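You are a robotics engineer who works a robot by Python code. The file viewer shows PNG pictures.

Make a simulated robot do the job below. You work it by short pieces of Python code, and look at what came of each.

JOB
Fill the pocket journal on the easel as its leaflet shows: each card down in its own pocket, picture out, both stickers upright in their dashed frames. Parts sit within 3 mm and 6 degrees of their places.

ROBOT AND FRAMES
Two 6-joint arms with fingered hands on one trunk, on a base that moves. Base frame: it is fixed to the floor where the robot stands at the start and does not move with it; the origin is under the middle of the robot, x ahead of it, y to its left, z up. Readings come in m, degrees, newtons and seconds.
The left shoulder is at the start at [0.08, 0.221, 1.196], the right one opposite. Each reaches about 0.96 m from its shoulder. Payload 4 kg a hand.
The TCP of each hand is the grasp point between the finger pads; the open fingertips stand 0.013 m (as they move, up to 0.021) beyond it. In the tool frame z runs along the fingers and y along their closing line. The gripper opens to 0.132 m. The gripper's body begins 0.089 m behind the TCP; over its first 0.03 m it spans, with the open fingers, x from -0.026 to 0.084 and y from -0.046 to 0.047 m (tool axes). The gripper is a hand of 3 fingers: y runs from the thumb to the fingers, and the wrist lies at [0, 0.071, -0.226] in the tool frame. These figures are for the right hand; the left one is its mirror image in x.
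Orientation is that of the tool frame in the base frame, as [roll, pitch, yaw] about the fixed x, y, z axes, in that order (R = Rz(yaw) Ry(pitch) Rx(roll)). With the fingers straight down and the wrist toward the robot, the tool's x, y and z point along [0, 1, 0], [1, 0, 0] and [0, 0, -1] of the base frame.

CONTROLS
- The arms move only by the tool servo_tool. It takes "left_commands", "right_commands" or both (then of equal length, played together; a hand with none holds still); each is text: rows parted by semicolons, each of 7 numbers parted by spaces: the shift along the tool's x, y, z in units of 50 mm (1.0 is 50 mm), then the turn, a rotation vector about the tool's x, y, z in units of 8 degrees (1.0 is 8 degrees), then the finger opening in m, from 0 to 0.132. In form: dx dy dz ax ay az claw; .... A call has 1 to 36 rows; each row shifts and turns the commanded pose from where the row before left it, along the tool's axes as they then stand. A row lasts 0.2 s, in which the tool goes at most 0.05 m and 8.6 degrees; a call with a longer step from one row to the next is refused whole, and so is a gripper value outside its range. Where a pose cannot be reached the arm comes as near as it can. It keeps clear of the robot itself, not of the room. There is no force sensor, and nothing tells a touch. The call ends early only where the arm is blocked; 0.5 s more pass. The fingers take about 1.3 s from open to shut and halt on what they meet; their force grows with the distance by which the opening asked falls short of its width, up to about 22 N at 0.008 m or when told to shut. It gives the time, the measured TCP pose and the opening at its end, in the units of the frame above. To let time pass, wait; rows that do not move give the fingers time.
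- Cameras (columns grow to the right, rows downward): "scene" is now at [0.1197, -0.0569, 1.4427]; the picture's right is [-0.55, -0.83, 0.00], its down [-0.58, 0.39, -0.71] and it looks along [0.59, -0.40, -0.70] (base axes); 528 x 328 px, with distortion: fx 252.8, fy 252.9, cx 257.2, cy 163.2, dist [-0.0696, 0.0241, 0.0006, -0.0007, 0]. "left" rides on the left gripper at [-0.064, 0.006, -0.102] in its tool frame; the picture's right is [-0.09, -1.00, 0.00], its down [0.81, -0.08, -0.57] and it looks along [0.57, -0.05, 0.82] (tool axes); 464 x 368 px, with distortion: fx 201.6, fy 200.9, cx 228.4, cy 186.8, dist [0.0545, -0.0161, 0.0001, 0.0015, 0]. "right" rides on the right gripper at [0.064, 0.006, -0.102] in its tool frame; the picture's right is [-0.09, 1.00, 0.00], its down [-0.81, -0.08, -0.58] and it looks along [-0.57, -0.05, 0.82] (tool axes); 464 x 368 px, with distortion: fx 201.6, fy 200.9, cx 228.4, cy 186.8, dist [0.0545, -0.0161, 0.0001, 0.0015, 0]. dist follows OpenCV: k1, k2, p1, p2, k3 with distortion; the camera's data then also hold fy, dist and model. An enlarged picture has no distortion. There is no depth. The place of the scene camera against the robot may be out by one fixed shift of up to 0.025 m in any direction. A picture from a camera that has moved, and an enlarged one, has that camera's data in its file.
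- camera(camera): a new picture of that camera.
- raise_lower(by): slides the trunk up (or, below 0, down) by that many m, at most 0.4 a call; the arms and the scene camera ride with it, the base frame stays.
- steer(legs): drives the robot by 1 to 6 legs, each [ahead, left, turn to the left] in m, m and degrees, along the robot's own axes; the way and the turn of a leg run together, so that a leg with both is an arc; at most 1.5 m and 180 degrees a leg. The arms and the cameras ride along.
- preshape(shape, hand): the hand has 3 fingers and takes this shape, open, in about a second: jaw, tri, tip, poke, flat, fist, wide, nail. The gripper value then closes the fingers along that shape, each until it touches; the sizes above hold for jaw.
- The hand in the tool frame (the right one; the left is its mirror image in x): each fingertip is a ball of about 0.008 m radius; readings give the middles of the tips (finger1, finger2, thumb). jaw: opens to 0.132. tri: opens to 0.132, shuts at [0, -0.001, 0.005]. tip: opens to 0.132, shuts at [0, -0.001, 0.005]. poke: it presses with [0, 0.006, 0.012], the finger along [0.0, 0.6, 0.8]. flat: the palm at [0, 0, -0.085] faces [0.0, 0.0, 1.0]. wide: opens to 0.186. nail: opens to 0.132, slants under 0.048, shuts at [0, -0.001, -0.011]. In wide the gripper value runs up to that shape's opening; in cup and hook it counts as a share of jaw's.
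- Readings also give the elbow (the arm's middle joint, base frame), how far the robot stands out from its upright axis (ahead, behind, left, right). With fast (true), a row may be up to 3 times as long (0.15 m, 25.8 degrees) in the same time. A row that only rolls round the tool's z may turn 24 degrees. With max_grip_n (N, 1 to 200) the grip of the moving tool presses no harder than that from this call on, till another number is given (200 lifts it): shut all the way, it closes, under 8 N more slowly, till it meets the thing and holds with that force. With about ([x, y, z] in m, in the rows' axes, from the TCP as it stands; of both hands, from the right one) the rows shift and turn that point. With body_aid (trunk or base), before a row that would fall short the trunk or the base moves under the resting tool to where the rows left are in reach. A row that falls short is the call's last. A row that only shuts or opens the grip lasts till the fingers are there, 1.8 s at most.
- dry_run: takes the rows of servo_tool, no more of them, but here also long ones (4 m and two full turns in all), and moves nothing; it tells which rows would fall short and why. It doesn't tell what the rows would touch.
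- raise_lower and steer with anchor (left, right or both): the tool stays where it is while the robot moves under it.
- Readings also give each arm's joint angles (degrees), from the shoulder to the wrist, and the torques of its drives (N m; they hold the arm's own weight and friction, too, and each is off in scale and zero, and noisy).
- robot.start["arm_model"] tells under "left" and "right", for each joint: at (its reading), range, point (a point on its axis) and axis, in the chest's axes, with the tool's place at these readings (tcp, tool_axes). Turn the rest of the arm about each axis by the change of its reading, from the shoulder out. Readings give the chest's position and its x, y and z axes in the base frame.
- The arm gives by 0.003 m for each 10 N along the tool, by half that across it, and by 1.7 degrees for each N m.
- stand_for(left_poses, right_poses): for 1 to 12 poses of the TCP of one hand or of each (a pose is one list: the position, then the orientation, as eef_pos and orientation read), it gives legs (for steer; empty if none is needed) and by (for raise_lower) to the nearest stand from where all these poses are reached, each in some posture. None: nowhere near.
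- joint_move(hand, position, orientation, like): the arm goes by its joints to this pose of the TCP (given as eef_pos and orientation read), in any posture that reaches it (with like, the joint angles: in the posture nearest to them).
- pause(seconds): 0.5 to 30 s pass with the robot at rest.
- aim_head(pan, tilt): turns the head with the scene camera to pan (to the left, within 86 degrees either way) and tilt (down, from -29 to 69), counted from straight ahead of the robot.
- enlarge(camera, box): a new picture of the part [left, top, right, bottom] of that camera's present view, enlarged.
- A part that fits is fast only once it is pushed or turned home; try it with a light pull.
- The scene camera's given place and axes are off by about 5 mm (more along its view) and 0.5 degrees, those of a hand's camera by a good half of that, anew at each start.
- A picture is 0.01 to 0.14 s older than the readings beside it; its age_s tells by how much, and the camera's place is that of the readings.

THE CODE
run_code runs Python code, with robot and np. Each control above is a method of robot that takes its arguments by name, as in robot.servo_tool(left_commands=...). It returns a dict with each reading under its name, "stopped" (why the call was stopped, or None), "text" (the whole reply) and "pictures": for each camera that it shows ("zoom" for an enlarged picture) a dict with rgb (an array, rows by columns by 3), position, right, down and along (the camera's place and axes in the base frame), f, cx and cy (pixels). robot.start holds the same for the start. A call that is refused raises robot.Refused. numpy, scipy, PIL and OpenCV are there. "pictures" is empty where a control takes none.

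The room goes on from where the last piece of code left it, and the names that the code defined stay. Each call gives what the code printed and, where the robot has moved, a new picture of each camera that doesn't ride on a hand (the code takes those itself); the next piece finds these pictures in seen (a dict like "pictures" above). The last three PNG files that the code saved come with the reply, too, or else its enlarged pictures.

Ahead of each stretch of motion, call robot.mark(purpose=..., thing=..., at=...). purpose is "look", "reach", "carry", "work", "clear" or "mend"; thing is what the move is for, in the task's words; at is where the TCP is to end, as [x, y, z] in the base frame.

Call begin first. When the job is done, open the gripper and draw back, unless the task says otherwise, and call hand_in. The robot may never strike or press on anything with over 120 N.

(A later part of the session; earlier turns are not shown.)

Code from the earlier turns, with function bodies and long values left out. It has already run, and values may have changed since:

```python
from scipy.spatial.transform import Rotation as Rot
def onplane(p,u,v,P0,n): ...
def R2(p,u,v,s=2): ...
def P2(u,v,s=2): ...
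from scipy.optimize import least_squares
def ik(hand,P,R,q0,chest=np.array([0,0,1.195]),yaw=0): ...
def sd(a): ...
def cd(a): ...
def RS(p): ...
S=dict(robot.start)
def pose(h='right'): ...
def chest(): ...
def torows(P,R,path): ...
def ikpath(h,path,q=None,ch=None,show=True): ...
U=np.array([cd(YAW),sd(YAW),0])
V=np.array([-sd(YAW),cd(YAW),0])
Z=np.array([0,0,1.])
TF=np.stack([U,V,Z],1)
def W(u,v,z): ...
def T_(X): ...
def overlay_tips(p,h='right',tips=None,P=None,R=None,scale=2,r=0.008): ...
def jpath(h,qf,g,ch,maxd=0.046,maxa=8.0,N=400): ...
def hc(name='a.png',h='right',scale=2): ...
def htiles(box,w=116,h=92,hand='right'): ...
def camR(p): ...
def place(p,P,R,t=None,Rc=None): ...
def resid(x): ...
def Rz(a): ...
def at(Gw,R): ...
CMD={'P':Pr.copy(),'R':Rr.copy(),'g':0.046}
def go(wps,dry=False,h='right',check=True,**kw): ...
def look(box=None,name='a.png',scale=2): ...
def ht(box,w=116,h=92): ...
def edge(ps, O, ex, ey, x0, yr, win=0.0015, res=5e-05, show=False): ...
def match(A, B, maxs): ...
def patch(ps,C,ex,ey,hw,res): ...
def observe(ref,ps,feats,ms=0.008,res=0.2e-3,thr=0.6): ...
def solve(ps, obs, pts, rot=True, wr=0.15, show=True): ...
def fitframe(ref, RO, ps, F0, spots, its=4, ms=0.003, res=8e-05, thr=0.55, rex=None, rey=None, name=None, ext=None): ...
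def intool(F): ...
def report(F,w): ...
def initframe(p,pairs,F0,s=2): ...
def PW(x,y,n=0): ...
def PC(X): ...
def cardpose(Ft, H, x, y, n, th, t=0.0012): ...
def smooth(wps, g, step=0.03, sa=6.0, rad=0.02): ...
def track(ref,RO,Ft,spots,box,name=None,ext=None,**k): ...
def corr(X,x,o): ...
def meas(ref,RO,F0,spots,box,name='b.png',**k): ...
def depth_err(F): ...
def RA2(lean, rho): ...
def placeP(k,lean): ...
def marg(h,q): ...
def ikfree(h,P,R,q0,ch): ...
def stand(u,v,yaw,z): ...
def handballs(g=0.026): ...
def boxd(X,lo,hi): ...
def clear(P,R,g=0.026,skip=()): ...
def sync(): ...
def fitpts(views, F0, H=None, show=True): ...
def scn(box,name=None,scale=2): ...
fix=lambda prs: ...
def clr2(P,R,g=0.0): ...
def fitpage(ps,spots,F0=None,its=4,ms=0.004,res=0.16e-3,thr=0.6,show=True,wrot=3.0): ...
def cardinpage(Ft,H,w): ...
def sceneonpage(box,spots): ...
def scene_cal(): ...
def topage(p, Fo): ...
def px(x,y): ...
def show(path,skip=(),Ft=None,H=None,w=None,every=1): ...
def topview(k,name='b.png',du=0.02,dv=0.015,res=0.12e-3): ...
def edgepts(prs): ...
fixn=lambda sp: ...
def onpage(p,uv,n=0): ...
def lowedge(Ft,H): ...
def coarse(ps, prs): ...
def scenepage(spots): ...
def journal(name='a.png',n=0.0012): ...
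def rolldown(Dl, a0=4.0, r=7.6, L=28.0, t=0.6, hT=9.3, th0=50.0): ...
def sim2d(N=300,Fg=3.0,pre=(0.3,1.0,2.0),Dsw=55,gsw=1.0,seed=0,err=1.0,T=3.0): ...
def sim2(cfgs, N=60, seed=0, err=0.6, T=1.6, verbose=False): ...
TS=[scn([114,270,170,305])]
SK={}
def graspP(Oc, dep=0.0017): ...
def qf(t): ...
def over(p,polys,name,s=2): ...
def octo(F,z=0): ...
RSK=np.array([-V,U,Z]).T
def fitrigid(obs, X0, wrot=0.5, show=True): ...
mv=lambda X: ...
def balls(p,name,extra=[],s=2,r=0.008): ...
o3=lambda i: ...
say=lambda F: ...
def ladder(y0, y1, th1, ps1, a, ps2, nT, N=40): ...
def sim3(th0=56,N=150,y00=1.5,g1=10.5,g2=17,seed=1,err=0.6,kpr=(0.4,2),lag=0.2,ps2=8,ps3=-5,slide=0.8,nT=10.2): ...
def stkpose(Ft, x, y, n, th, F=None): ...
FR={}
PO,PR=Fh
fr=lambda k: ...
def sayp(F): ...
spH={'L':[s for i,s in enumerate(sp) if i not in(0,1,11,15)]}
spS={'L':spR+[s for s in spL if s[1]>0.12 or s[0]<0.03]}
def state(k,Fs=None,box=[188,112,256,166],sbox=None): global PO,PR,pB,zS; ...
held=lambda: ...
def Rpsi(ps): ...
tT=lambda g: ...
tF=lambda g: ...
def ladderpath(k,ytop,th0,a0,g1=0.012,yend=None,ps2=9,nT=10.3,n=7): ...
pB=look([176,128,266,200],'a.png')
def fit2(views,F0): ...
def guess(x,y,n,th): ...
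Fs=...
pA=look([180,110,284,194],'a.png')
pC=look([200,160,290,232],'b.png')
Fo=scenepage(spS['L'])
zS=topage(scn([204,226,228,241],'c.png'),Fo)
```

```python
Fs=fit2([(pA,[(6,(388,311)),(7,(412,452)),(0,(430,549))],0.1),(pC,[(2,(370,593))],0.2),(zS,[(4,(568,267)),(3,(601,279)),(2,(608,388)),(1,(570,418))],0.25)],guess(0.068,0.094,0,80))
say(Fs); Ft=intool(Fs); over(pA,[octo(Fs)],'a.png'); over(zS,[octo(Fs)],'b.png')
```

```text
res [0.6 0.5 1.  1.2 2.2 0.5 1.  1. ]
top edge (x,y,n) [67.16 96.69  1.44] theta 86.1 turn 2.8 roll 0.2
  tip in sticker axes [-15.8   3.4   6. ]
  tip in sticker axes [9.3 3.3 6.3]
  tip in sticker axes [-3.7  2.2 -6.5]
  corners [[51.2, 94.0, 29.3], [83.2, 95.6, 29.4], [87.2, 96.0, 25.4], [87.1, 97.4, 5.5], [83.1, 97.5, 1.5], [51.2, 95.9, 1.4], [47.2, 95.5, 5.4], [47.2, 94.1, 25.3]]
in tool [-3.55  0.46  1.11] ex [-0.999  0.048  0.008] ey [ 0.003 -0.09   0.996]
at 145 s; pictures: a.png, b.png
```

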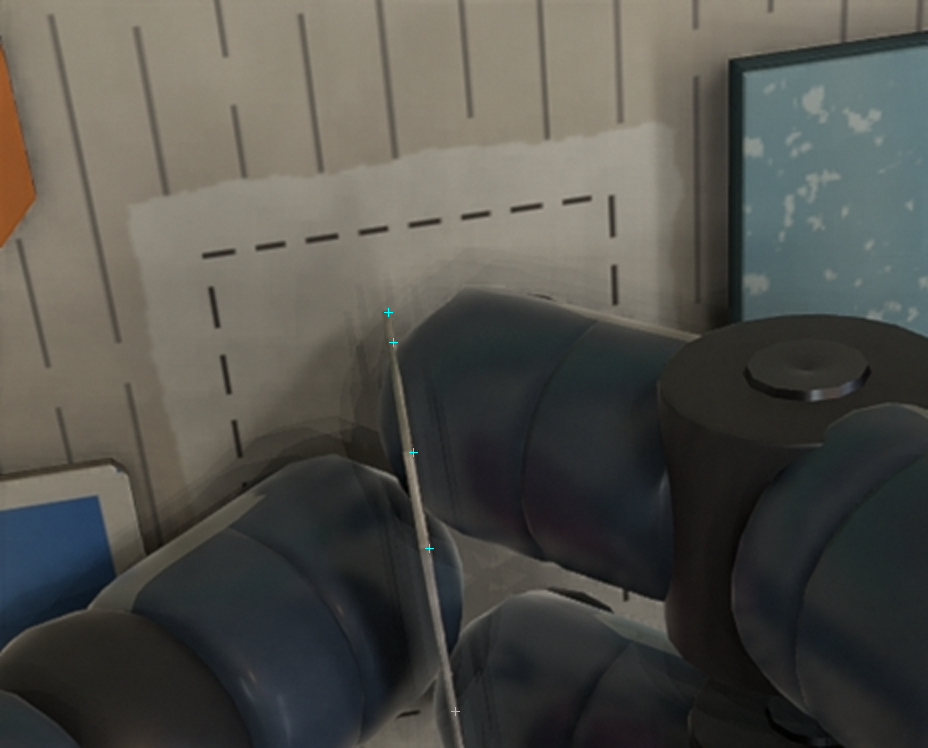

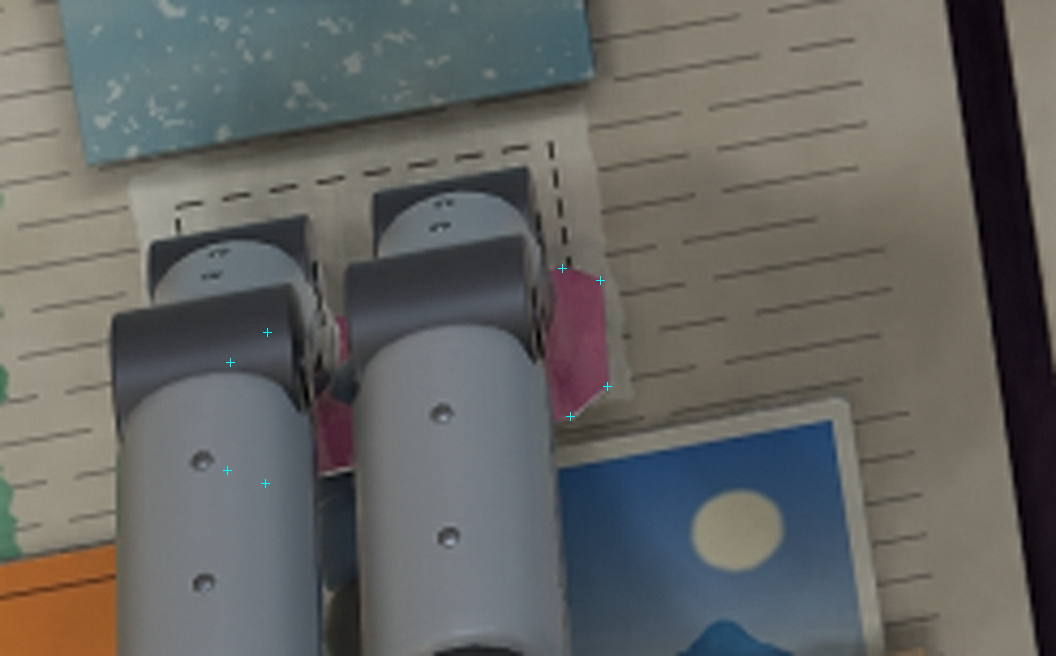

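```python
ch=chest(); q=np.array(S['right_joint angles'])
for nm,(u,v,zs) in dict(table=(0.39,-0.58,0.822),table2=(0.40,-0.48,0.822),table3=(0.45,-0.45,0.822),block=(0.422,-0.312,0.860)).items():
    for p in(50,60,70,80,90):
        R=TF@RS(-p); P=W(u,v,zs)-R[:,2]*0.016; qq,e=ik('right',P,R,q,**ch)
        print(nm,p,np.delete(qq,2).round(0),'%.3f'%e,clear(P,R,0.004))
p=robot.camera(camera='scene')['pictures']['scene']; scn([100,215,230,300],'a.png',2)
```

```text
table 50 [-27. -15. 112.   0. -97.  50.] 0.000 ('table', -7.6, 0)
table 60 [ -22.  -11.  110.    7. -107.   45.] 0.000 ('table', -4.9, 0)
table 70 [ -17.   -6.  107.   14. -115.   43.] 0.003 ('table', -2.3, 0)
table 80 [ -14.   -5.  104.   19. -115.   43.] 0.029 ('table', -0.0, 0)
table 90 [ -11.   -3.   99.   24. -115.   43.] 0.055 ('table', 1.0, 4)
table2 50 [-36.  -2.  99.   0. -97.  59.] 0.000 ('table', -7.6, 0)
table2 60 [ -31.    1.   98.    8. -105.   55.] 0.000 ('table', -4.9, 0)
table2 70 [ -26.    6.   94.   16. -112.   53.] 0.000 ('table', -2.3, 0)
table2 80 [ -23.    9.   89.   23. -115.   52.] 0.013 ('table', -0.0, 0)
table2 90 [ -20.   12.   82.   30. -115.   52.] 0.033 ('table', 1.0, 4)
table3 50 [-33.   6.  90.   0. -96.  55.] 0.000 ('table', -7.6, 0)
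table3 60 [ -28.   10.   87.    8. -104.   52.] 0.000 ('table', -4.9, 0)
table3 70 [ -24.   14.   82.   15. -110.   50.] 0.000 ('table', -2.3, 0)
table3 80 [ -21.   19.   75.   22. -115.   49.] 0.003 ('table', -0.0, 0)
table3 90 [ -18.   25.   63.   28. -115.   48.] 0.019 ('table', 1.0, 4)
block 50 [-44.  23.  72.   0. -96.  66.] 0.000 ('block', -8.6, 0)
block 60 [ -40.   27.   70.    9. -101.   63.] 0.000 ('block', -5.9, 0)
block 70 [ -36.   31.   64.   18. -105.   61.] 0.000 ('block', -3.3, 0)
block 80 [ -32.   35.   56.   25. -108.   59.] 0.000 ('block', -1.0, 0)
block 90 [ -29.   42.   42.   32. -109.   55.] 0.000 ('block', 0.0, 4)
at 145 s; pictures: a.png
```

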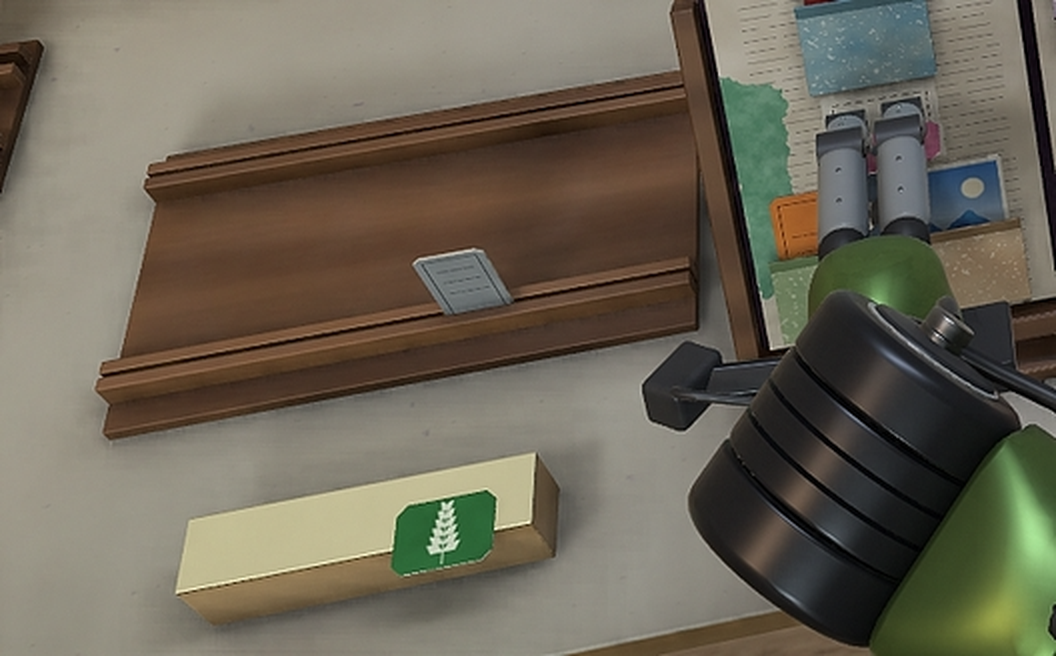

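```python
def clear2(P,R,g,Ft=None):
    C,r=handballs(g); X=P+C@R.T
    if Ft is not None: X=np.vstack([X,P+octo(Ft)@R.T]); r=np.r_[r,np.zeros(8)]
    Xp=PC(X); Xt=T_(X)
    d={'ledge':boxd(Xp,[-0.018,-0.03,-0.02],[0.28,0.0,0.024])-r,'rail':boxd(Xp,[-0.018,-0.02,-0.02],[-0.002,0.18,0.008])-r,'foot':boxd(Xt,[0.425,-0.8,0.8],[0.62,-0.5,0.85])-r,
       'rack':boxd(Xt,[0.49,-0.5,0.8],[0.65,-0.24,0.85])-r,'block':boxd(Xt,[0.395,-0.419,0.82],[0.44,-0.277,0.863])-r,'page':boxd(Xp,[0,0,-0.02],[0.26,0.2,0.0])-r,'table':boxd(Xt,[0.36,-1.3,0.78],[0.8,0.2,0.8205])-r}
    return sorted([(round(float(v.min())*1000,1),k) for k,v in d.items()])[:2]
ZT=0.8205; PV=72
Rv=TF@RS(-PV)
# level the sticker's top edge
ex=Rv@Ft[1][:,0]; print('edge slope deg',np.degrees(ex[2]))
Pv=W(0.412,-0.458,0)+Z*(ZT+0.0085+0.001)-Rv@tT(0.005); print(T_(Pv),'sticker end above table',(octo((Pv+Rv@Ft[0],Rv@Ft[1]))[4:6,2]-ZT)*1000)
R0=CMD['R']; sl=lambda s:R0@Rot.from_rotvec(Rot.from_matrix(R0.T@Rv).as_rotvec()*s).as_matrix()
path=smooth([(CMD['P']-R0[:,2]*0.035,sl(0.1)),(W(0.41,-0.47,0.91),sl(0.7)),(Pv+Z*0.03,Rv),(Pv+Z*0.004,Rv)],0.0,step=0.026,sa=7.5,rad=0.03)
qs=ikpath('right',path,show=False)
for (P,R,g),q in zip(path,qs): print(T_(P).round(3),clear2(P,R,0.0,Ft),np.delete(q,2).round(0))
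go(path,dry=True);
```

```text
edge slope deg 0.4252252092483414
[ 0.4215 -0.458   0.8378] sticker end above table [2.8597 2.6222]
[ 0.479 -0.581  0.959] [(14.3, 'page'), (48.3, 'rail')] [-26. -13. 120. -20. -88.  46.]
[ 0.464 -0.579  0.964] [(29.4, 'page'), (53.2, 'rail')] [-28. -14. 122. -19. -93.  47.]
[ 0.453 -0.568  0.96 ] [(37.5, 'page'), (49.1, 'rail')] [-29. -12. 122. -16. -97.  47.]
[ 0.445 -0.549  0.951] [(38.9, 'rail'), (40.1, 'page')] [ -30.   -9.  120.  -12. -102.   49.]
[ 0.436 -0.528  0.94 ] [(35.7, 'rail'), (43.1, 'page')] [ -31.   -5.  117.   -8. -107.   50.]
[ 0.426 -0.507  0.929] [(38.0, 'rail'), (39.7, 'ledge')] [ -31.   -1.  113.   -3. -110.   52.]
[ 0.417 -0.486  0.918] [(33.5, 'ledge'), (40.0, 'rail')] [ -31.    2.  109.    2. -113.   54.]
[ 0.412 -0.47   0.905] [(26.7, 'ledge'), (40.4, 'rail')] [ -31.    6.  104.    7. -115.   56.]
[ 0.416 -0.463  0.887] [(19.7, 'ledge'), (28.9, 'foot')] [ -28.    8.   98.   13. -115.   55.]
[ 0.42  -0.459  0.871] [(17.2, 'ledge'), (19.9, 'foot')] [ -26.   11.   93.   17. -115.   54.]
[ 0.421 -0.458  0.855] [(18.2, 'ledge'), (18.4, 'block')] [ -25.   12.   89.   18. -115.   53.]
[ 0.421 -0.458  0.842] [(6.6, 'table'), (17.6, 'block')] [ -25.   12.   87.   17. -113.   52.]
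rows 12 max dq 5.9 end [ -25.   12.   87.   17. -113.   52.] J6 range -115.0 -88.0 elbow max 122.0
right hand would fall short: row 9, 10 (row 9: joint 5 at its end (1 is at the shoulder); short by 0.006 m and 3.0 degrees; another posture of the arm reaches the last pose; with body_aid the robot looks for a place from which the rows are in reach)
right fingertips at the last pose, as now bent (base frame): [[0.472, -0.4, 0.839], [0.475, -0.423, 0.839], [0.461, -0.413, 0.837]]
at 145 s; pictures: scene
```

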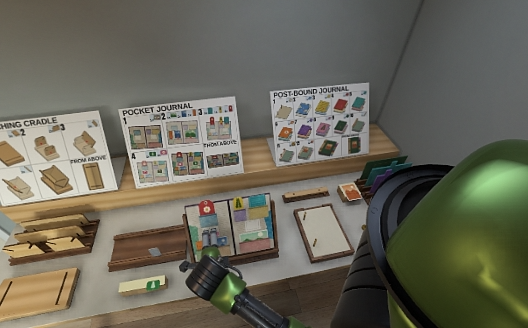

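```python
PV=68; Rv=TF@RS(-PV)
Pv=W(0.420,-0.456,0)+Z*(ZT+0.0085+0.001)-Rv@tT(0.005); print(T_(Pv),'sticker end above table',(octo((Pv+Rv@Ft[0],Rv@Ft[1]))[4:6,2]-ZT)*1000)
path=smooth([(CMD['P']-R0[:,2]*0.03,sl(0.05)),(W(0.42,-0.468,0.905),sl(0.6)),(Pv+Z*0.025,sl(0.92)),(Pv+Z*0.003,Rv)],0.0,step=0.026,sa=7.5,rad=0.03)
qs=ikpath('right',path,show=False)
print([clear2(P,R,0.0,Ft)[0] for P,R,g in path],qs[:,5].round(0))
print(ik('right',Pv-Rv[:,2]*0.012,Rv,qs[-1],**chest()))
d=robot.dry_run(right_commands=torows(CMD['P'],CMD['R'],path))['text']; print(d)
if d.startswith('every row'):
    robot.mark(purpose='mend',thing='pink flower sticker',at=Pv.tolist())
    go(path); Pc=CMD['P'].copy(); sync(); print('sync',(T_(CMD['P']-Pc)*1000).round(1))
    p=look(None,'a.png',2); pA=look([180,110,300,206],'b.png')
```

```text
[ 0.4289 -0.456   0.8384] sticker end above table [3.8604 3.516 ]
[(13.7, 'page'), (27.3, 'page'), (32.2, 'page'), (31.8, 'rail'), (27.6, 'rail'), (29.5, 'rail'), (28.5, 'ledge'), (19.7, 'ledge'), (15.2, 'ledge'), (18.1, 'ledge'), (17.0, 'block'), (6.0, 'table')] [ -87.  -90.  -94.  -98. -101. -104. -107. -108. -110. -111. -111. -110.]
(array([ -26.3857,   10.7933,    0.    ,   89.3323,   14.5238, -111.777 ,
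         52.5641]), np.float64(8.146583664121266e-08))
every row is in reach
right fingertips at the last pose, as now bent (base frame): [[0.479, -0.397, 0.839], [0.483, -0.421, 0.839], [0.469, -0.41, 0.836]]
rows 12 max dq 5.4 end [ -26.   11.   87.   14. -110.   52.] J6 range -111.0 -87.0 elbow max 121.0
stopped None t 147.8 err mm (u,v,z) [0.  0.9 2.2] deg [ 0.1 -0.1  0.1] grip 0.0 [[0.0125, 0.0054, 0.0049], [-0.0125, 0.0069, 0.005], [-0.0002, -0.0064, 0.0027]]
sync [-0.2  0.2  2.1]
at 148 s; pictures: scene, a.png, b.png
```

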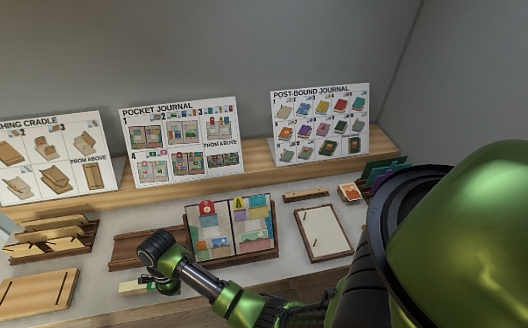

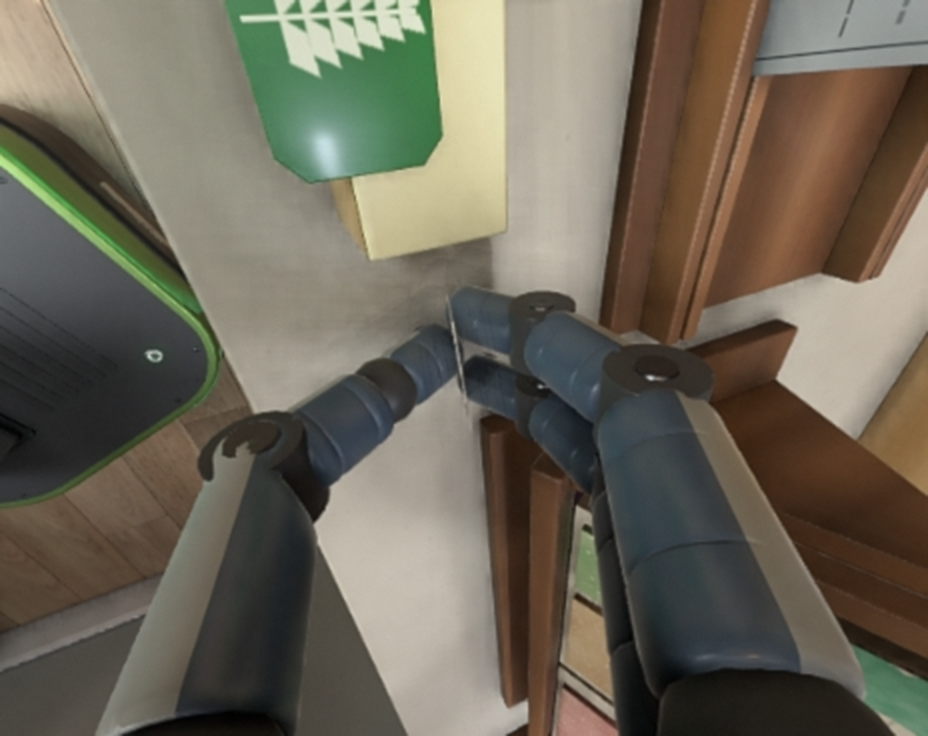

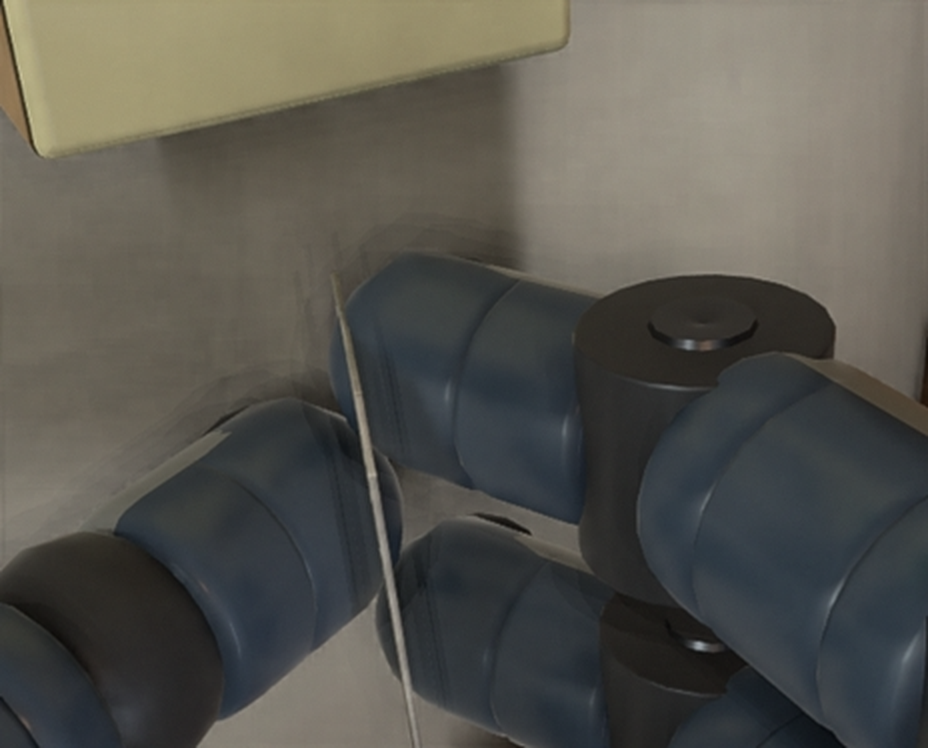

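```python
pG=look([108,0,272,132],'a.png')
Fg0=(W(0.4104,-0.382,0.8608),RSK)
Fg=fitframe(TS,SK['green'],ht([90,0,280,140]),Fg0,[(0.018,-0.012,0.004),(0.018,0.012,0.004),(0.003,-0.006,0.004),(0.003,0.003,0.004),(0.002,0.011,0.003),(0.034,-0.003,0.004),(0.034,0.025,0.004)],rex=-V,rey=U,ms=0.004)
print(T_(Fg[0]),T_(Fg[1].T).round(3)); over(pG,[octo(Fg)],'a.png')
Fs=fit2([(pA,[(6,(335,271)),(7,(361,393)),(0,(376,475))],0.1)],held()); say(Fs)
```

```text
fit scores [0.59, 0.89, 0.94, 0.86, 0.78, 0.73, 0.61] rms mm 0.114
[ 0.41   -0.3827  0.8633] [[ 0.021 -0.995 -0.097]
 [ 0.999  0.018  0.028]
 [-0.026 -0.097  0.995]]
res [0. 0. 0.]
top edge (x,y,n) [-58.1  -42.66   4.68] theta 134.1 turn 1.5 roll -3.1
  tip in sticker axes [-16.2   2.1   6. ]
  tip in sticker axes [8.9 1.7 6.3]
  tip in sticker axes [-4.1  1.  -6.6]
  corners [[-73.5, -23.6, 25.6], [-41.5, -22.8, 23.9], [-37.6, -25.4, 20.8], [-38.1, -39.4, 6.5], [-42.1, -42.3, 3.8], [-74.1, -43.1, 5.5], [-78.0, -40.4, 8.6], [-77.6, -26.5, 23.0]]
in tool [-3.99  0.44  2.47] ex [-0.999  0.048  0.016] ey [ 0.01  -0.106  0.994]
at 148 s; pictures: a.png
```

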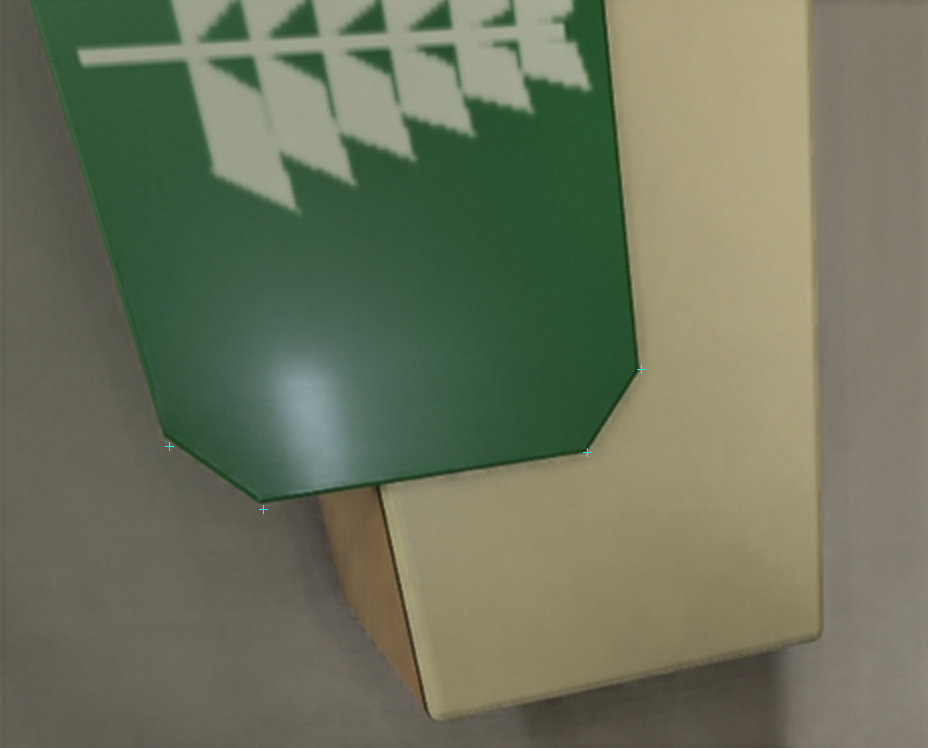

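```python
Og=octo(Fg0)
dt_,dR=fitrigid([(pG,Og[1],(164,435)),(pG,Og[2],(261,503)),(pG,Og[3],(587,452)),(pG,Og[4],(639,370))],Fg0[0],wrot=60)
print(T_(Fg0[0]+dt_))
# block's near right foot corner, on its end face
vend=T_(Fg0[0]+dt_)[1]-0.0352
for uv in((342,594),(428,713)): print(T_(onplane(pG,*P2(*uv),W(0,vend,0),V)))
over(pA,[octo(held())],'a.png')
```

```text
res [0.08 0.04 0.05 0.05] shift [-0.12 -0.31  1.13] turn [-0.   -0.   -0.03]
[ 0.4103 -0.3823  0.8619]
[ 0.4078 -0.4175  0.8162]
[ 0.4077 -0.4175  0.8577]
at 148 s; pictures: a.png
```

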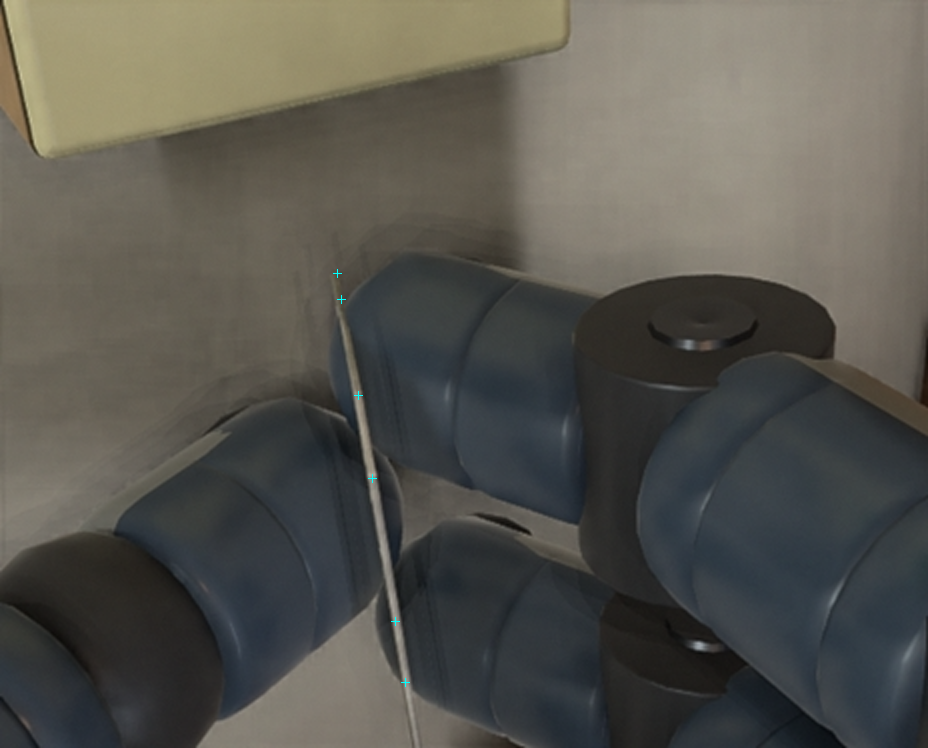

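```python
ZT=0.8207; g=0.004
Pv=W(0.420,-0.456,0)+Z*(ZT+0.0085+0.0006)-Rv@tT(g)
end=Pv+Rv@(Ft[0]+Ft[1]@np.array([0,0.014,-0.00025])); drop=end[2]-ZT; B=end-Z*drop+U*drop*0.27; print('drop',drop*1000)
lam=11; Cn=B+(Z*cd(lam)-U*sd(lam))*(0.028-0.0046); P2_=Cn-Rv@np.array([0,-0.00035,0.0045]); print('rise',(T_(P2_-Pv)*1000).round(1))
robot.mark(purpose='mend',thing='pink flower sticker',at=P2_.tolist())
go([(Pv,Rv,0.0,0.003)])
P,R=pose(); print(T_(P-Pv)*1000)
pG=look([108,0,272,160],'a.png'); over(pG,[octo((W(0.4103,-0.3823,0.8619),RSK))],'a.png')
```

```text
drop 3.0285240734895247
rise [-0.3 -3.5  9.9]
rows 2 max dq 1.0 end [ -26.   11.   87.   14. -110.   51.] J6 range -110.0 -110.0 elbow max 88.0
stopped None t 148.7 err mm (u,v,z) [ 1.8  0.9 -1.4] deg [ 0.1 -0.1  0.1] grip 0.0 [[0.0125, 0.0054, 0.0049], [-0.0125, 0.0069, 0.005], [-0.0002, -0.0064, 0.0027]]
[ 1.7905  0.8946 -1.3555]
at 149 s; pictures: scene, a.png
```

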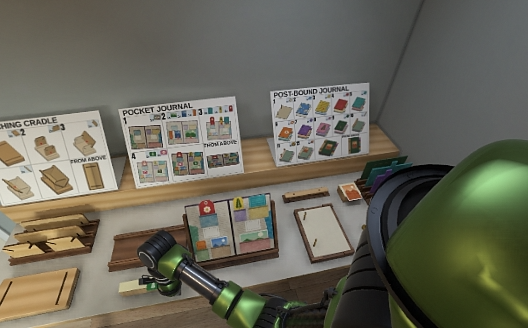

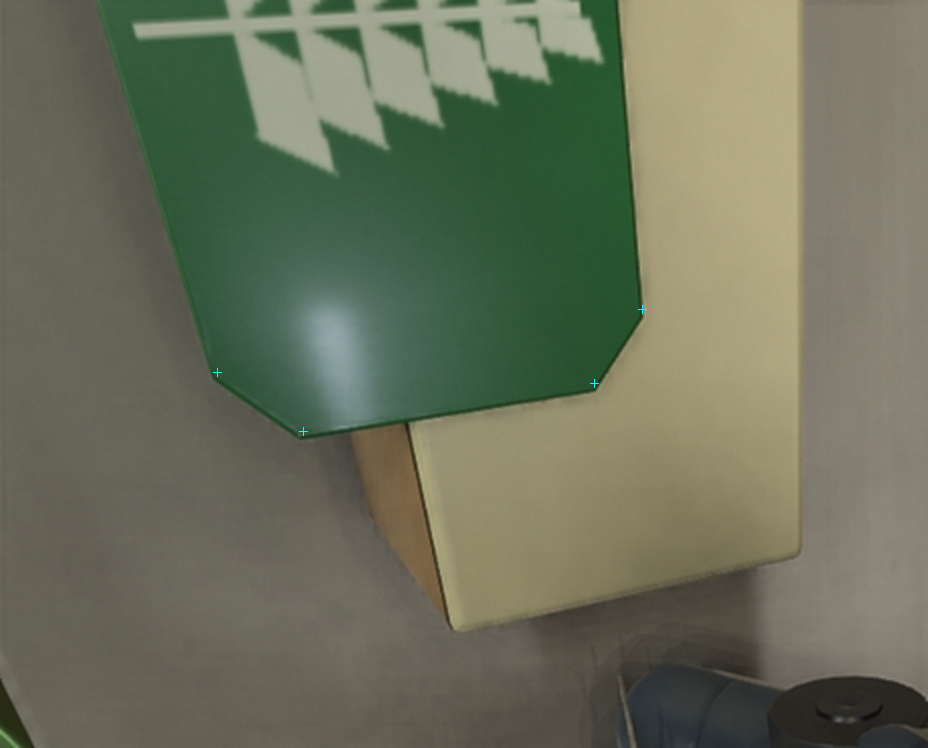

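```python
P2_=P2_+Z*0.0007
go([(Pv+(P2_-Pv)*0.15,Rv,g),(P2_,Rv,g),(P2_,Rv,g),(P2_,Rv,0.0)],max_grip_n=1)
pA=look([180,110,284,194],'a.png'); pC=look([200,160,290,232],'b.png')
```

```text
rows 4 max dq 1.9 end [ -26.   11.   89.   14. -112.   52.] J6 range -112.0 -110.0 elbow max 89.0
stopped None t 150.3 err mm (u,v,z) [ 1.9  0.2 -2.3] deg [ 0.1 -0.1  0.1] grip 0.0 [[0.0122, 0.0071, 0.005], [-0.0123, 0.0082, 0.0049], [0.0, -0.0096, 0.0041]]
at 150 s; pictures: scene, a.png, b.png
```

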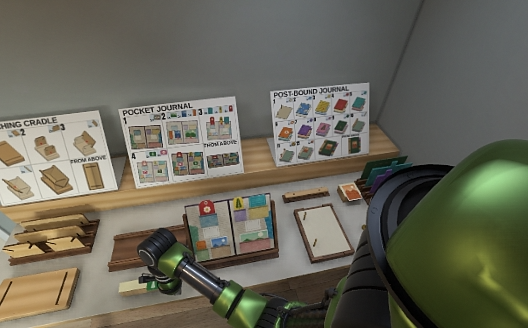

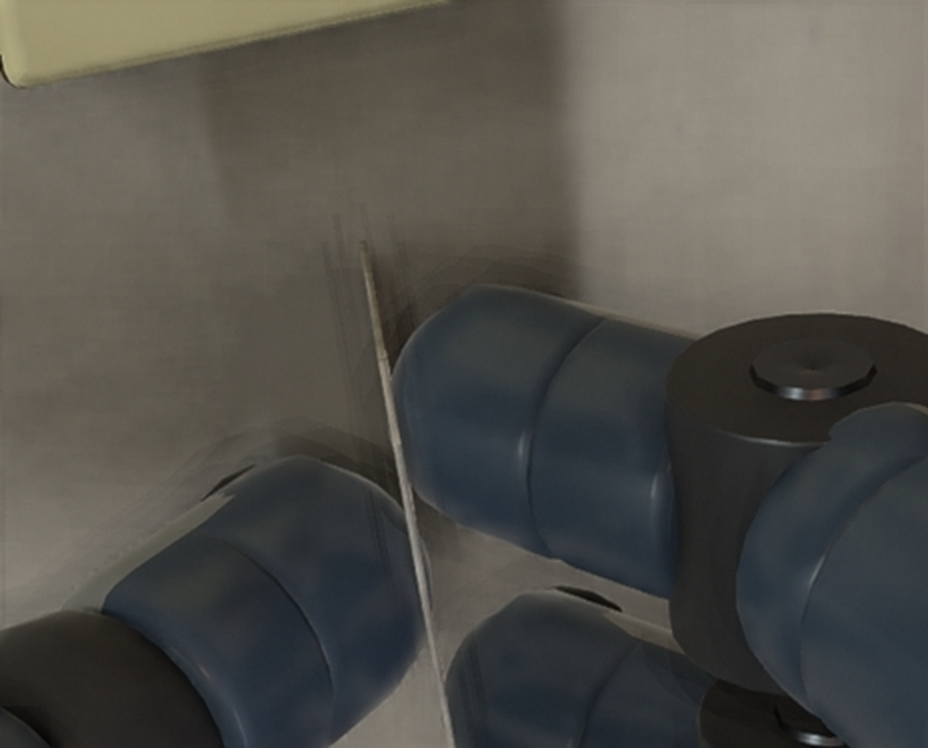

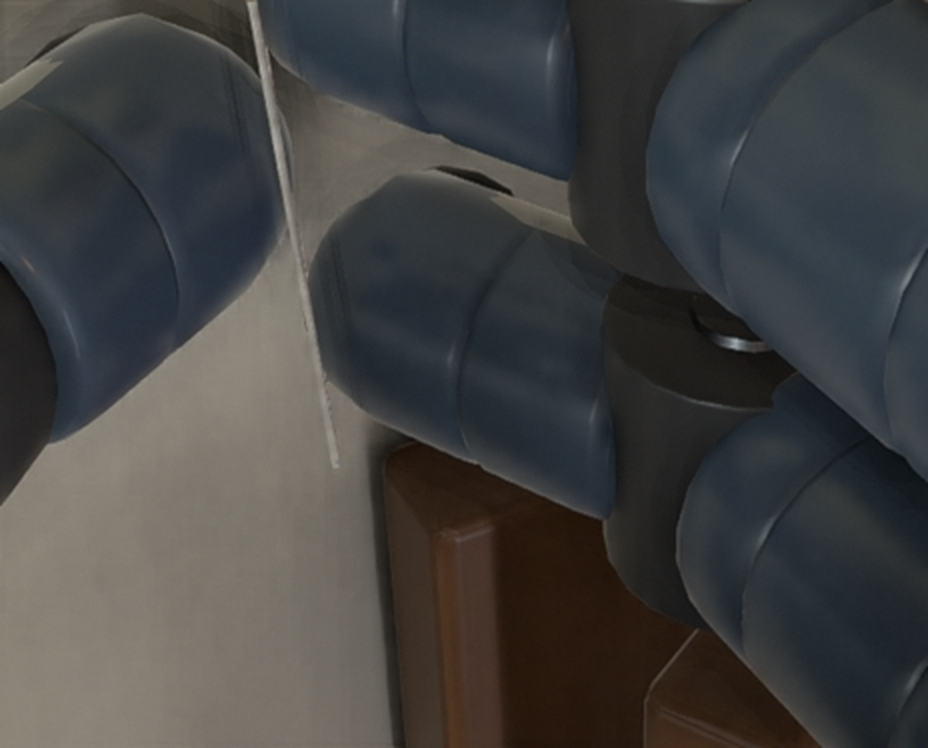

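```python
pB=look([204,130,250,167],'a.png'); pC=look([212,174,258,211],'b.png'); zS=scn([140,262,190,300],'c.png')
```

```text
at 150 s; pictures: a.png, b.png, c.png
```

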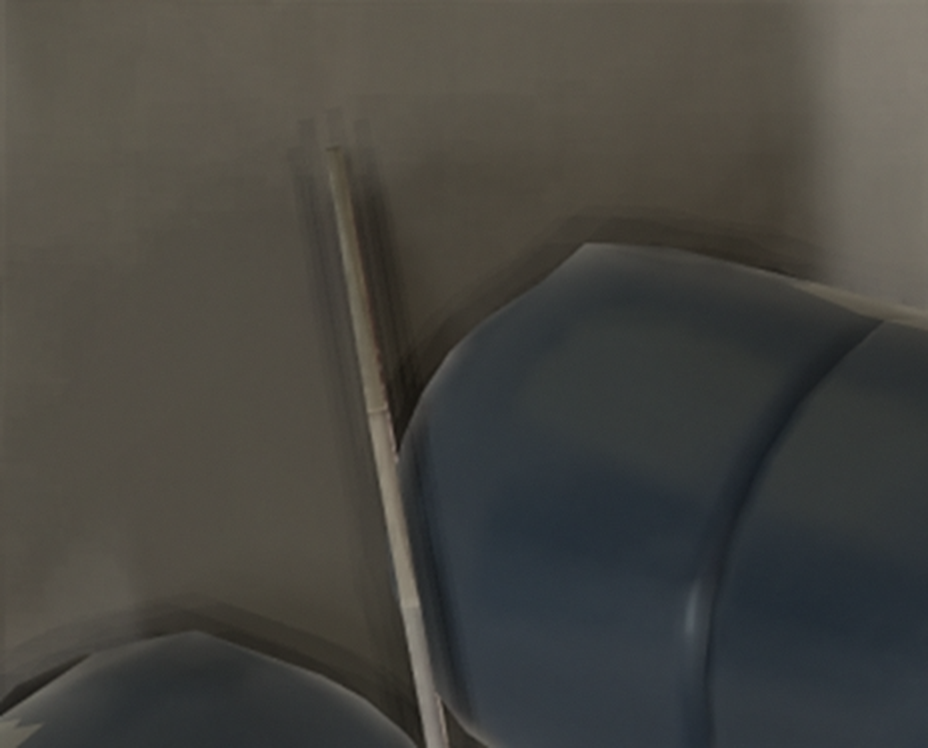

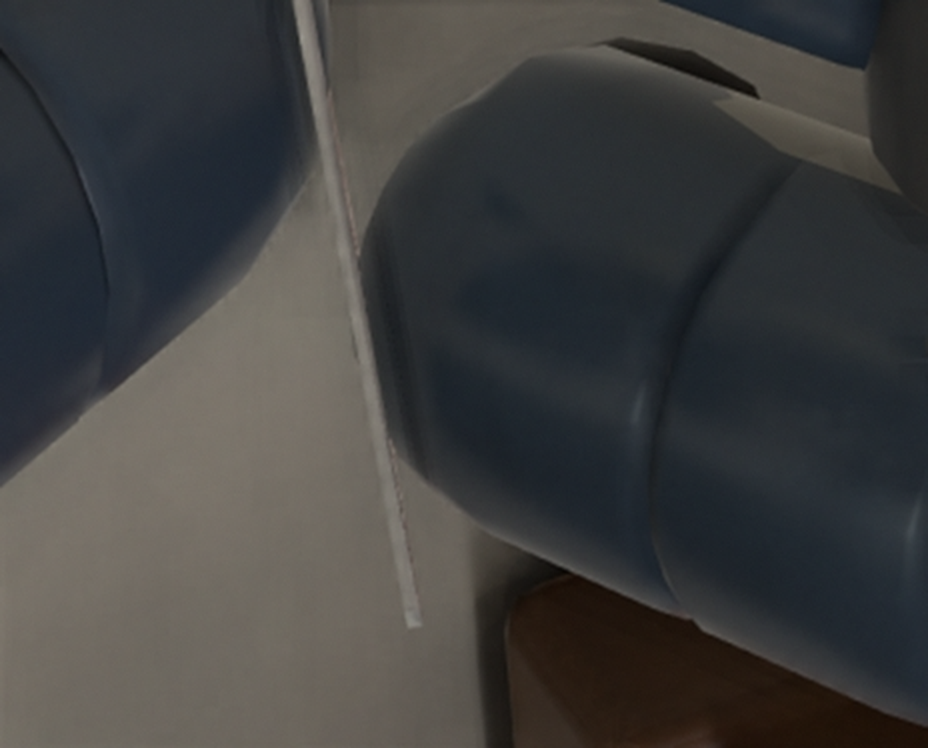

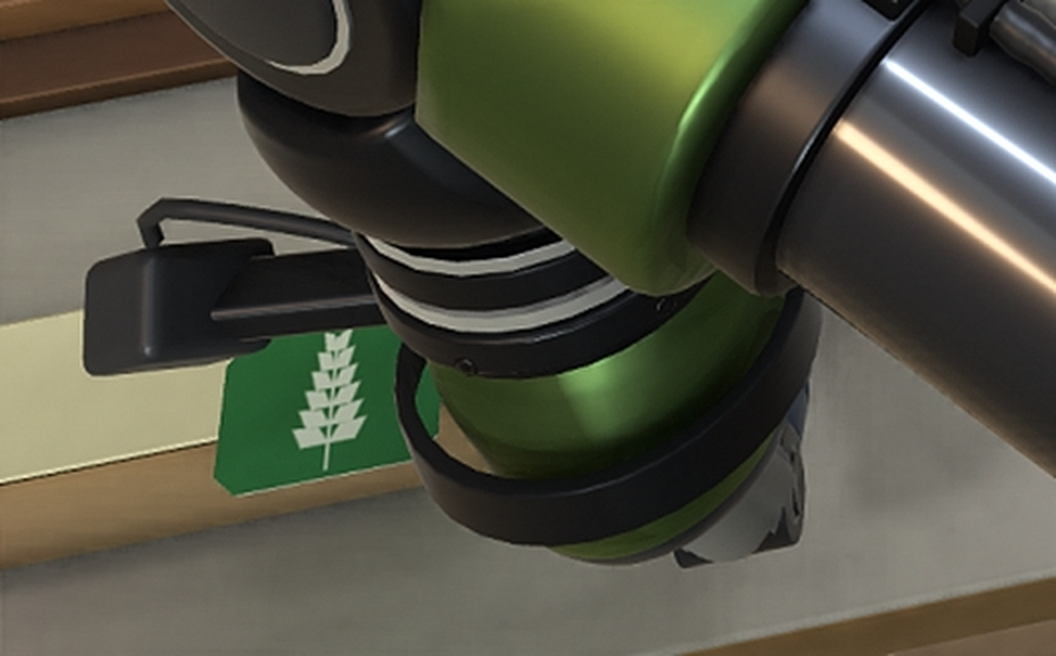

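```python
F0=(CMD['P']+CMD['R']@np.array([0,-0.001,0.013]),CMD['R']@Ft[1])
Fs=fit2([(pB,[(6,(341,147)),(7,(387,408)),(0,(418,603))],0.05),(pC,[(2,(421,627)),(1,(419,613))],0.08)],F0); say(Fs)
print('top corners above table',(octo(Fs)[4:6,2]-ZT)*1000)
```

```text
res [0.1 0.9 0.9 0.4 0.5]
top edge (x,y,n) [-55.27 -45.74   0.87] theta 133.4 turn 2.4 roll -2.3
  tip in sticker axes [-14.6  -8.2   8.3]
  tip in sticker axes [10.  -8.2  8.1]
  tip in sticker axes [-3.3 -7.4 -9. ]
  corners [[-71.2, -27.2, 21.9], [-39.3, -25.8, 20.6], [-35.3, -28.4, 17.5], [-35.3, -42.1, 3.0], [-39.3, -45.1, 0.2], [-71.2, -46.4, 1.5], [-75.2, -43.8, 4.6], [-75.2, -30.1, 19.1]]
in tool [-2.85 -1.12 12.33] ex [-0.998  0.055 -0.003] ey [-0.008 -0.092  0.996]
top corners above table [3.0802 2.3432]
at 150 s; pictures: none, as the robot has not moved
```

```python
Ft=intool(Fs)
robot.mark(purpose='carry',thing='pink flower sticker',at=PW(0.064,0.095,0.025).tolist())
R1=TF@RS(-65)
go([(CMD['P']+Z*0.005,R1,0.0,0.002)])
pB=look([204,130,250,167],'a.png'); pC=look([212,174,258,211],'b.png')
```

```text
rows 3 max dq 0.7 end [ -27.    9.   92.   12. -111.   52.] J6 range -111.0 -111.0 elbow max 92.0
stopped None t 151.4 err mm (u,v,z) [-0.2 -0.2 -2.9] deg [-0.1 -0.1  0.1] grip 0.0 [[0.0122, 0.0071, 0.005], [-0.0123, 0.0082, 0.0049], [-0.0004, -0.0077, 0.0036]]
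at 151 s; pictures: scene, a.png, b.png
```

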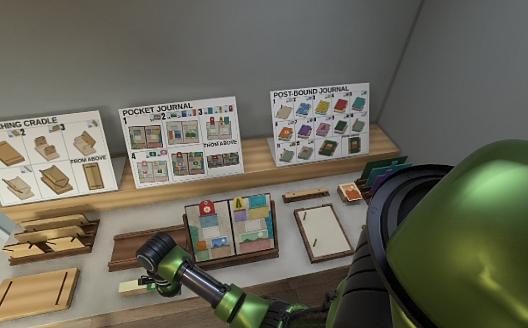

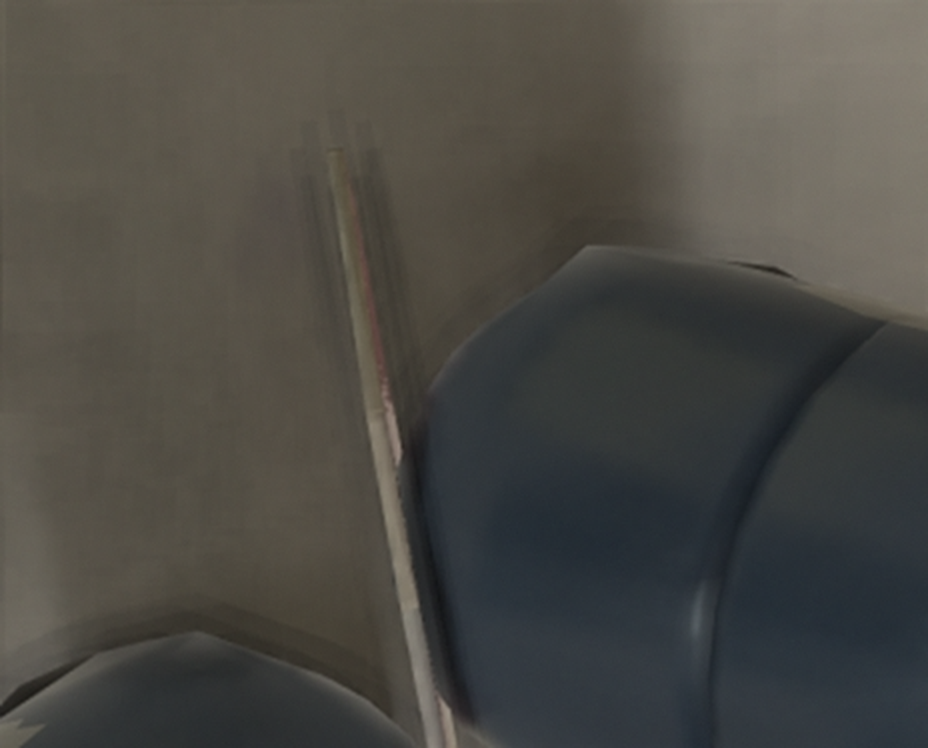

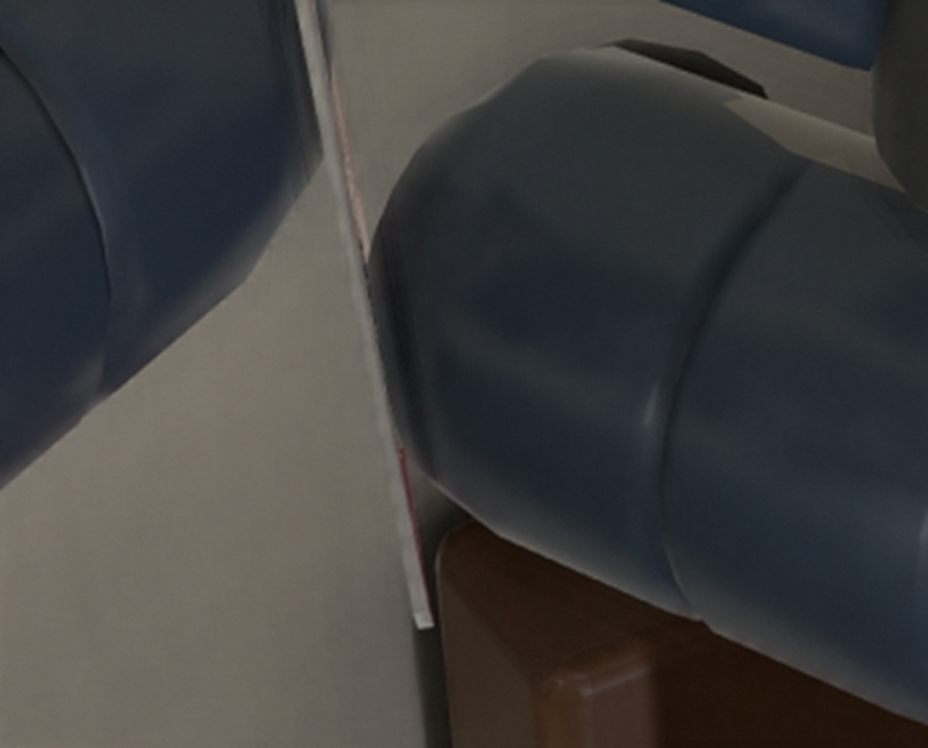

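```python
Fs=fit2([(pB,[(6,(343,149)),(7,(385,409)),(0,(418,608))],0.05),(pC,[(2,(433,628)),(1,(431,614))],0.08)],held()); say(Fs); Ft=intool(Fs)
sync()
for th in(52,55,58):
    P,R=stkpose(Ft,FR['L'][0],0.113,0,th); C,r=handballs(0.0); X=PC(P+C@R.T); seg=np.linspace(X[1],X[2],20)
    print(th,'tip',(X[0,2]*1000-8.6).round(1),'knuckle',(X[1,2]*1000-9-1.5).round(1),'lip',((boxd(seg,[0,0.04,0],[0.26,0.047,0.0065])-np.linspace(0.009,0.011,20)).min()*1000).round(1))
TH0=56
Pt,Rt=stkpose(Ft,FR['L'][0],0.113,0.009,TH0)
R0=CMD['R']; sl=lambda s:R0@Rot.from_rotvec(Rot.from_matrix(R0.T@Rt).as_rotvec()*s).as_matrix()
path=smooth([(CMD['P']+Z*0.045-U*0.008,sl(0.2)),(W(0.425,-0.50,0.935),sl(0.55)),(Pt+PR[:,2]*0.025,sl(0.93)),(Pt,Rt)],0.0,step=0.026,sa=7.5,rad=0.03)
qs=ikpath('right',path,show=False)
print([clear2(P,R,0.0,Ft)[0] for P,R,g in path],qs[:,5].round(0))
d=robot.dry_run(right_commands=torows(CMD['P'],CMD['R'],path))['text']; print(d)
```

```text
res [0.2 1.2 1.  0.6 0.7]
top edge (x,y,n) [-55.25 -40.06   2.35] theta 130.1 turn 3.0 roll -2.6
  tip in sticker axes [-14.5  -8.    8.3]
  tip in sticker axes [10.  -8.   7.8]
  tip in sticker axes [-2.9 -8.  -7.4]
  corners [[-71.2, -22.9, 24.5], [-39.2, -21.2, 23.0], [-35.3, -23.5, 19.8], [-35.3, -36.4, 4.5], [-39.3, -39.2, 1.6], [-71.2, -40.9, 3.1], [-75.2, -38.5, 6.3], [-75.2, -25.6, 21.6]]
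in tool [-2.84 -0.88 12.19] ex [-0.998  0.066 -0.001] ey [-0.007 -0.087  0.996]
52 tip 3.7 knuckle 4.2 lip 4.5
55 tip 4.7 knuckle 6.2 lip 8.0
58 tip 5.6 knuckle 8.3 lip 11.4
[(16.7, 'table'), (17.0, 'ledge'), (15.9, 'ledge'), (15.9, 'ledge'), (23.1, 'ledge'), (26.8, 'rail'), (30.4, 'rail'), (28.6, 'rail'), (29.8, 'rail'), (33.9, 'page'), (31.1, 'page'), (21.1, 'page'), (9.3, 'page')] [-109. -108. -107. -103.  -99.  -95.  -90.  -84.  -78.  -72.  -66.  -62.
  -58.]
every row is in reach
right fingertips at the last pose, as now bent (base frame): [[0.538, -0.514, 0.973], [0.541, -0.538, 0.973], [0.541, -0.525, 0.957]]
at 151 s; pictures: scene
```

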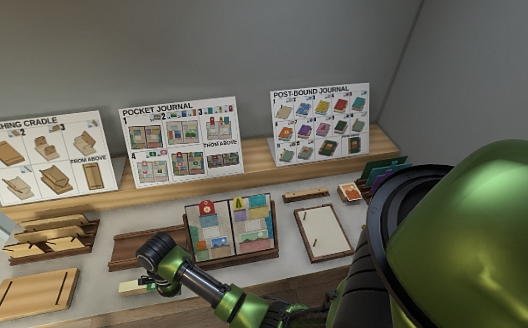

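```python
TH0=53
Pt,Rt=stkpose(Ft,FR['L'][0],0.113,0.009,TH0)
path=smooth([(CMD['P']+Z*0.045-U*0.008,sl(0.2)),(W(0.425,-0.50,0.935),sl(0.55)),(Pt+PR[:,2]*0.025,sl(0.93)),(Pt,Rt)],0.0,step=0.026,sa=7.5,rad=0.03)
robot.mark(purpose='carry',thing='pink flower sticker',at=Pt.tolist())
go(path); sync(); PO,PR=fitpage(ht([10,60,320,320]),spH['L'],(PO,PR),ms=0.006,thr=0.8)
state('L',held()); pC=look([212,174,258,211],'c.png')
```

```text
rows 14 max dq 6.6 end [-35. -19. 103. -60. -56.  81.] J6 range -109.0 -56.0 elbow max 113.0
stopped None t 154.8 err mm (u,v,z) [ 0.5  1.6 -0.9] deg [-0.11  0.16  0.01] grip 0.0 [[0.0122, 0.0071, 0.005], [-0.0123, 0.0082, 0.0049], [-0.0004, -0.0077, 0.0036]]
page scores [0.89, 0.21, 0.9, 0.0, 0.65, 0.91, 0.15, 0.93, 0.93, 0.95, 0.89, 0.96, 0.95, 0.92, 0.96] res [0.07 0.06 0.07 0.09 0.03 0.02 0.01 0.03 0.1  0.02 0.1 ] 
 origin [ 0.4594 -0.5186  0.8607] turn deg (page axes) [ 0.16 -0.53 -0.04]
page [ 0.4594 -0.5186  0.8607] tips [[47.4, 107.2, 32.7], [71.9, 106.9, 32.4], [59.1, 94.7, 23.3]] psi 41.8 tool x [-0.998  0.043  0.045]
top edge (x,y,n) [ 61.84 113.44   9.83] theta 53.2 turn 0.3 roll 0.0
at 155 s; pictures: scene, a.png, b.png, c.png
```

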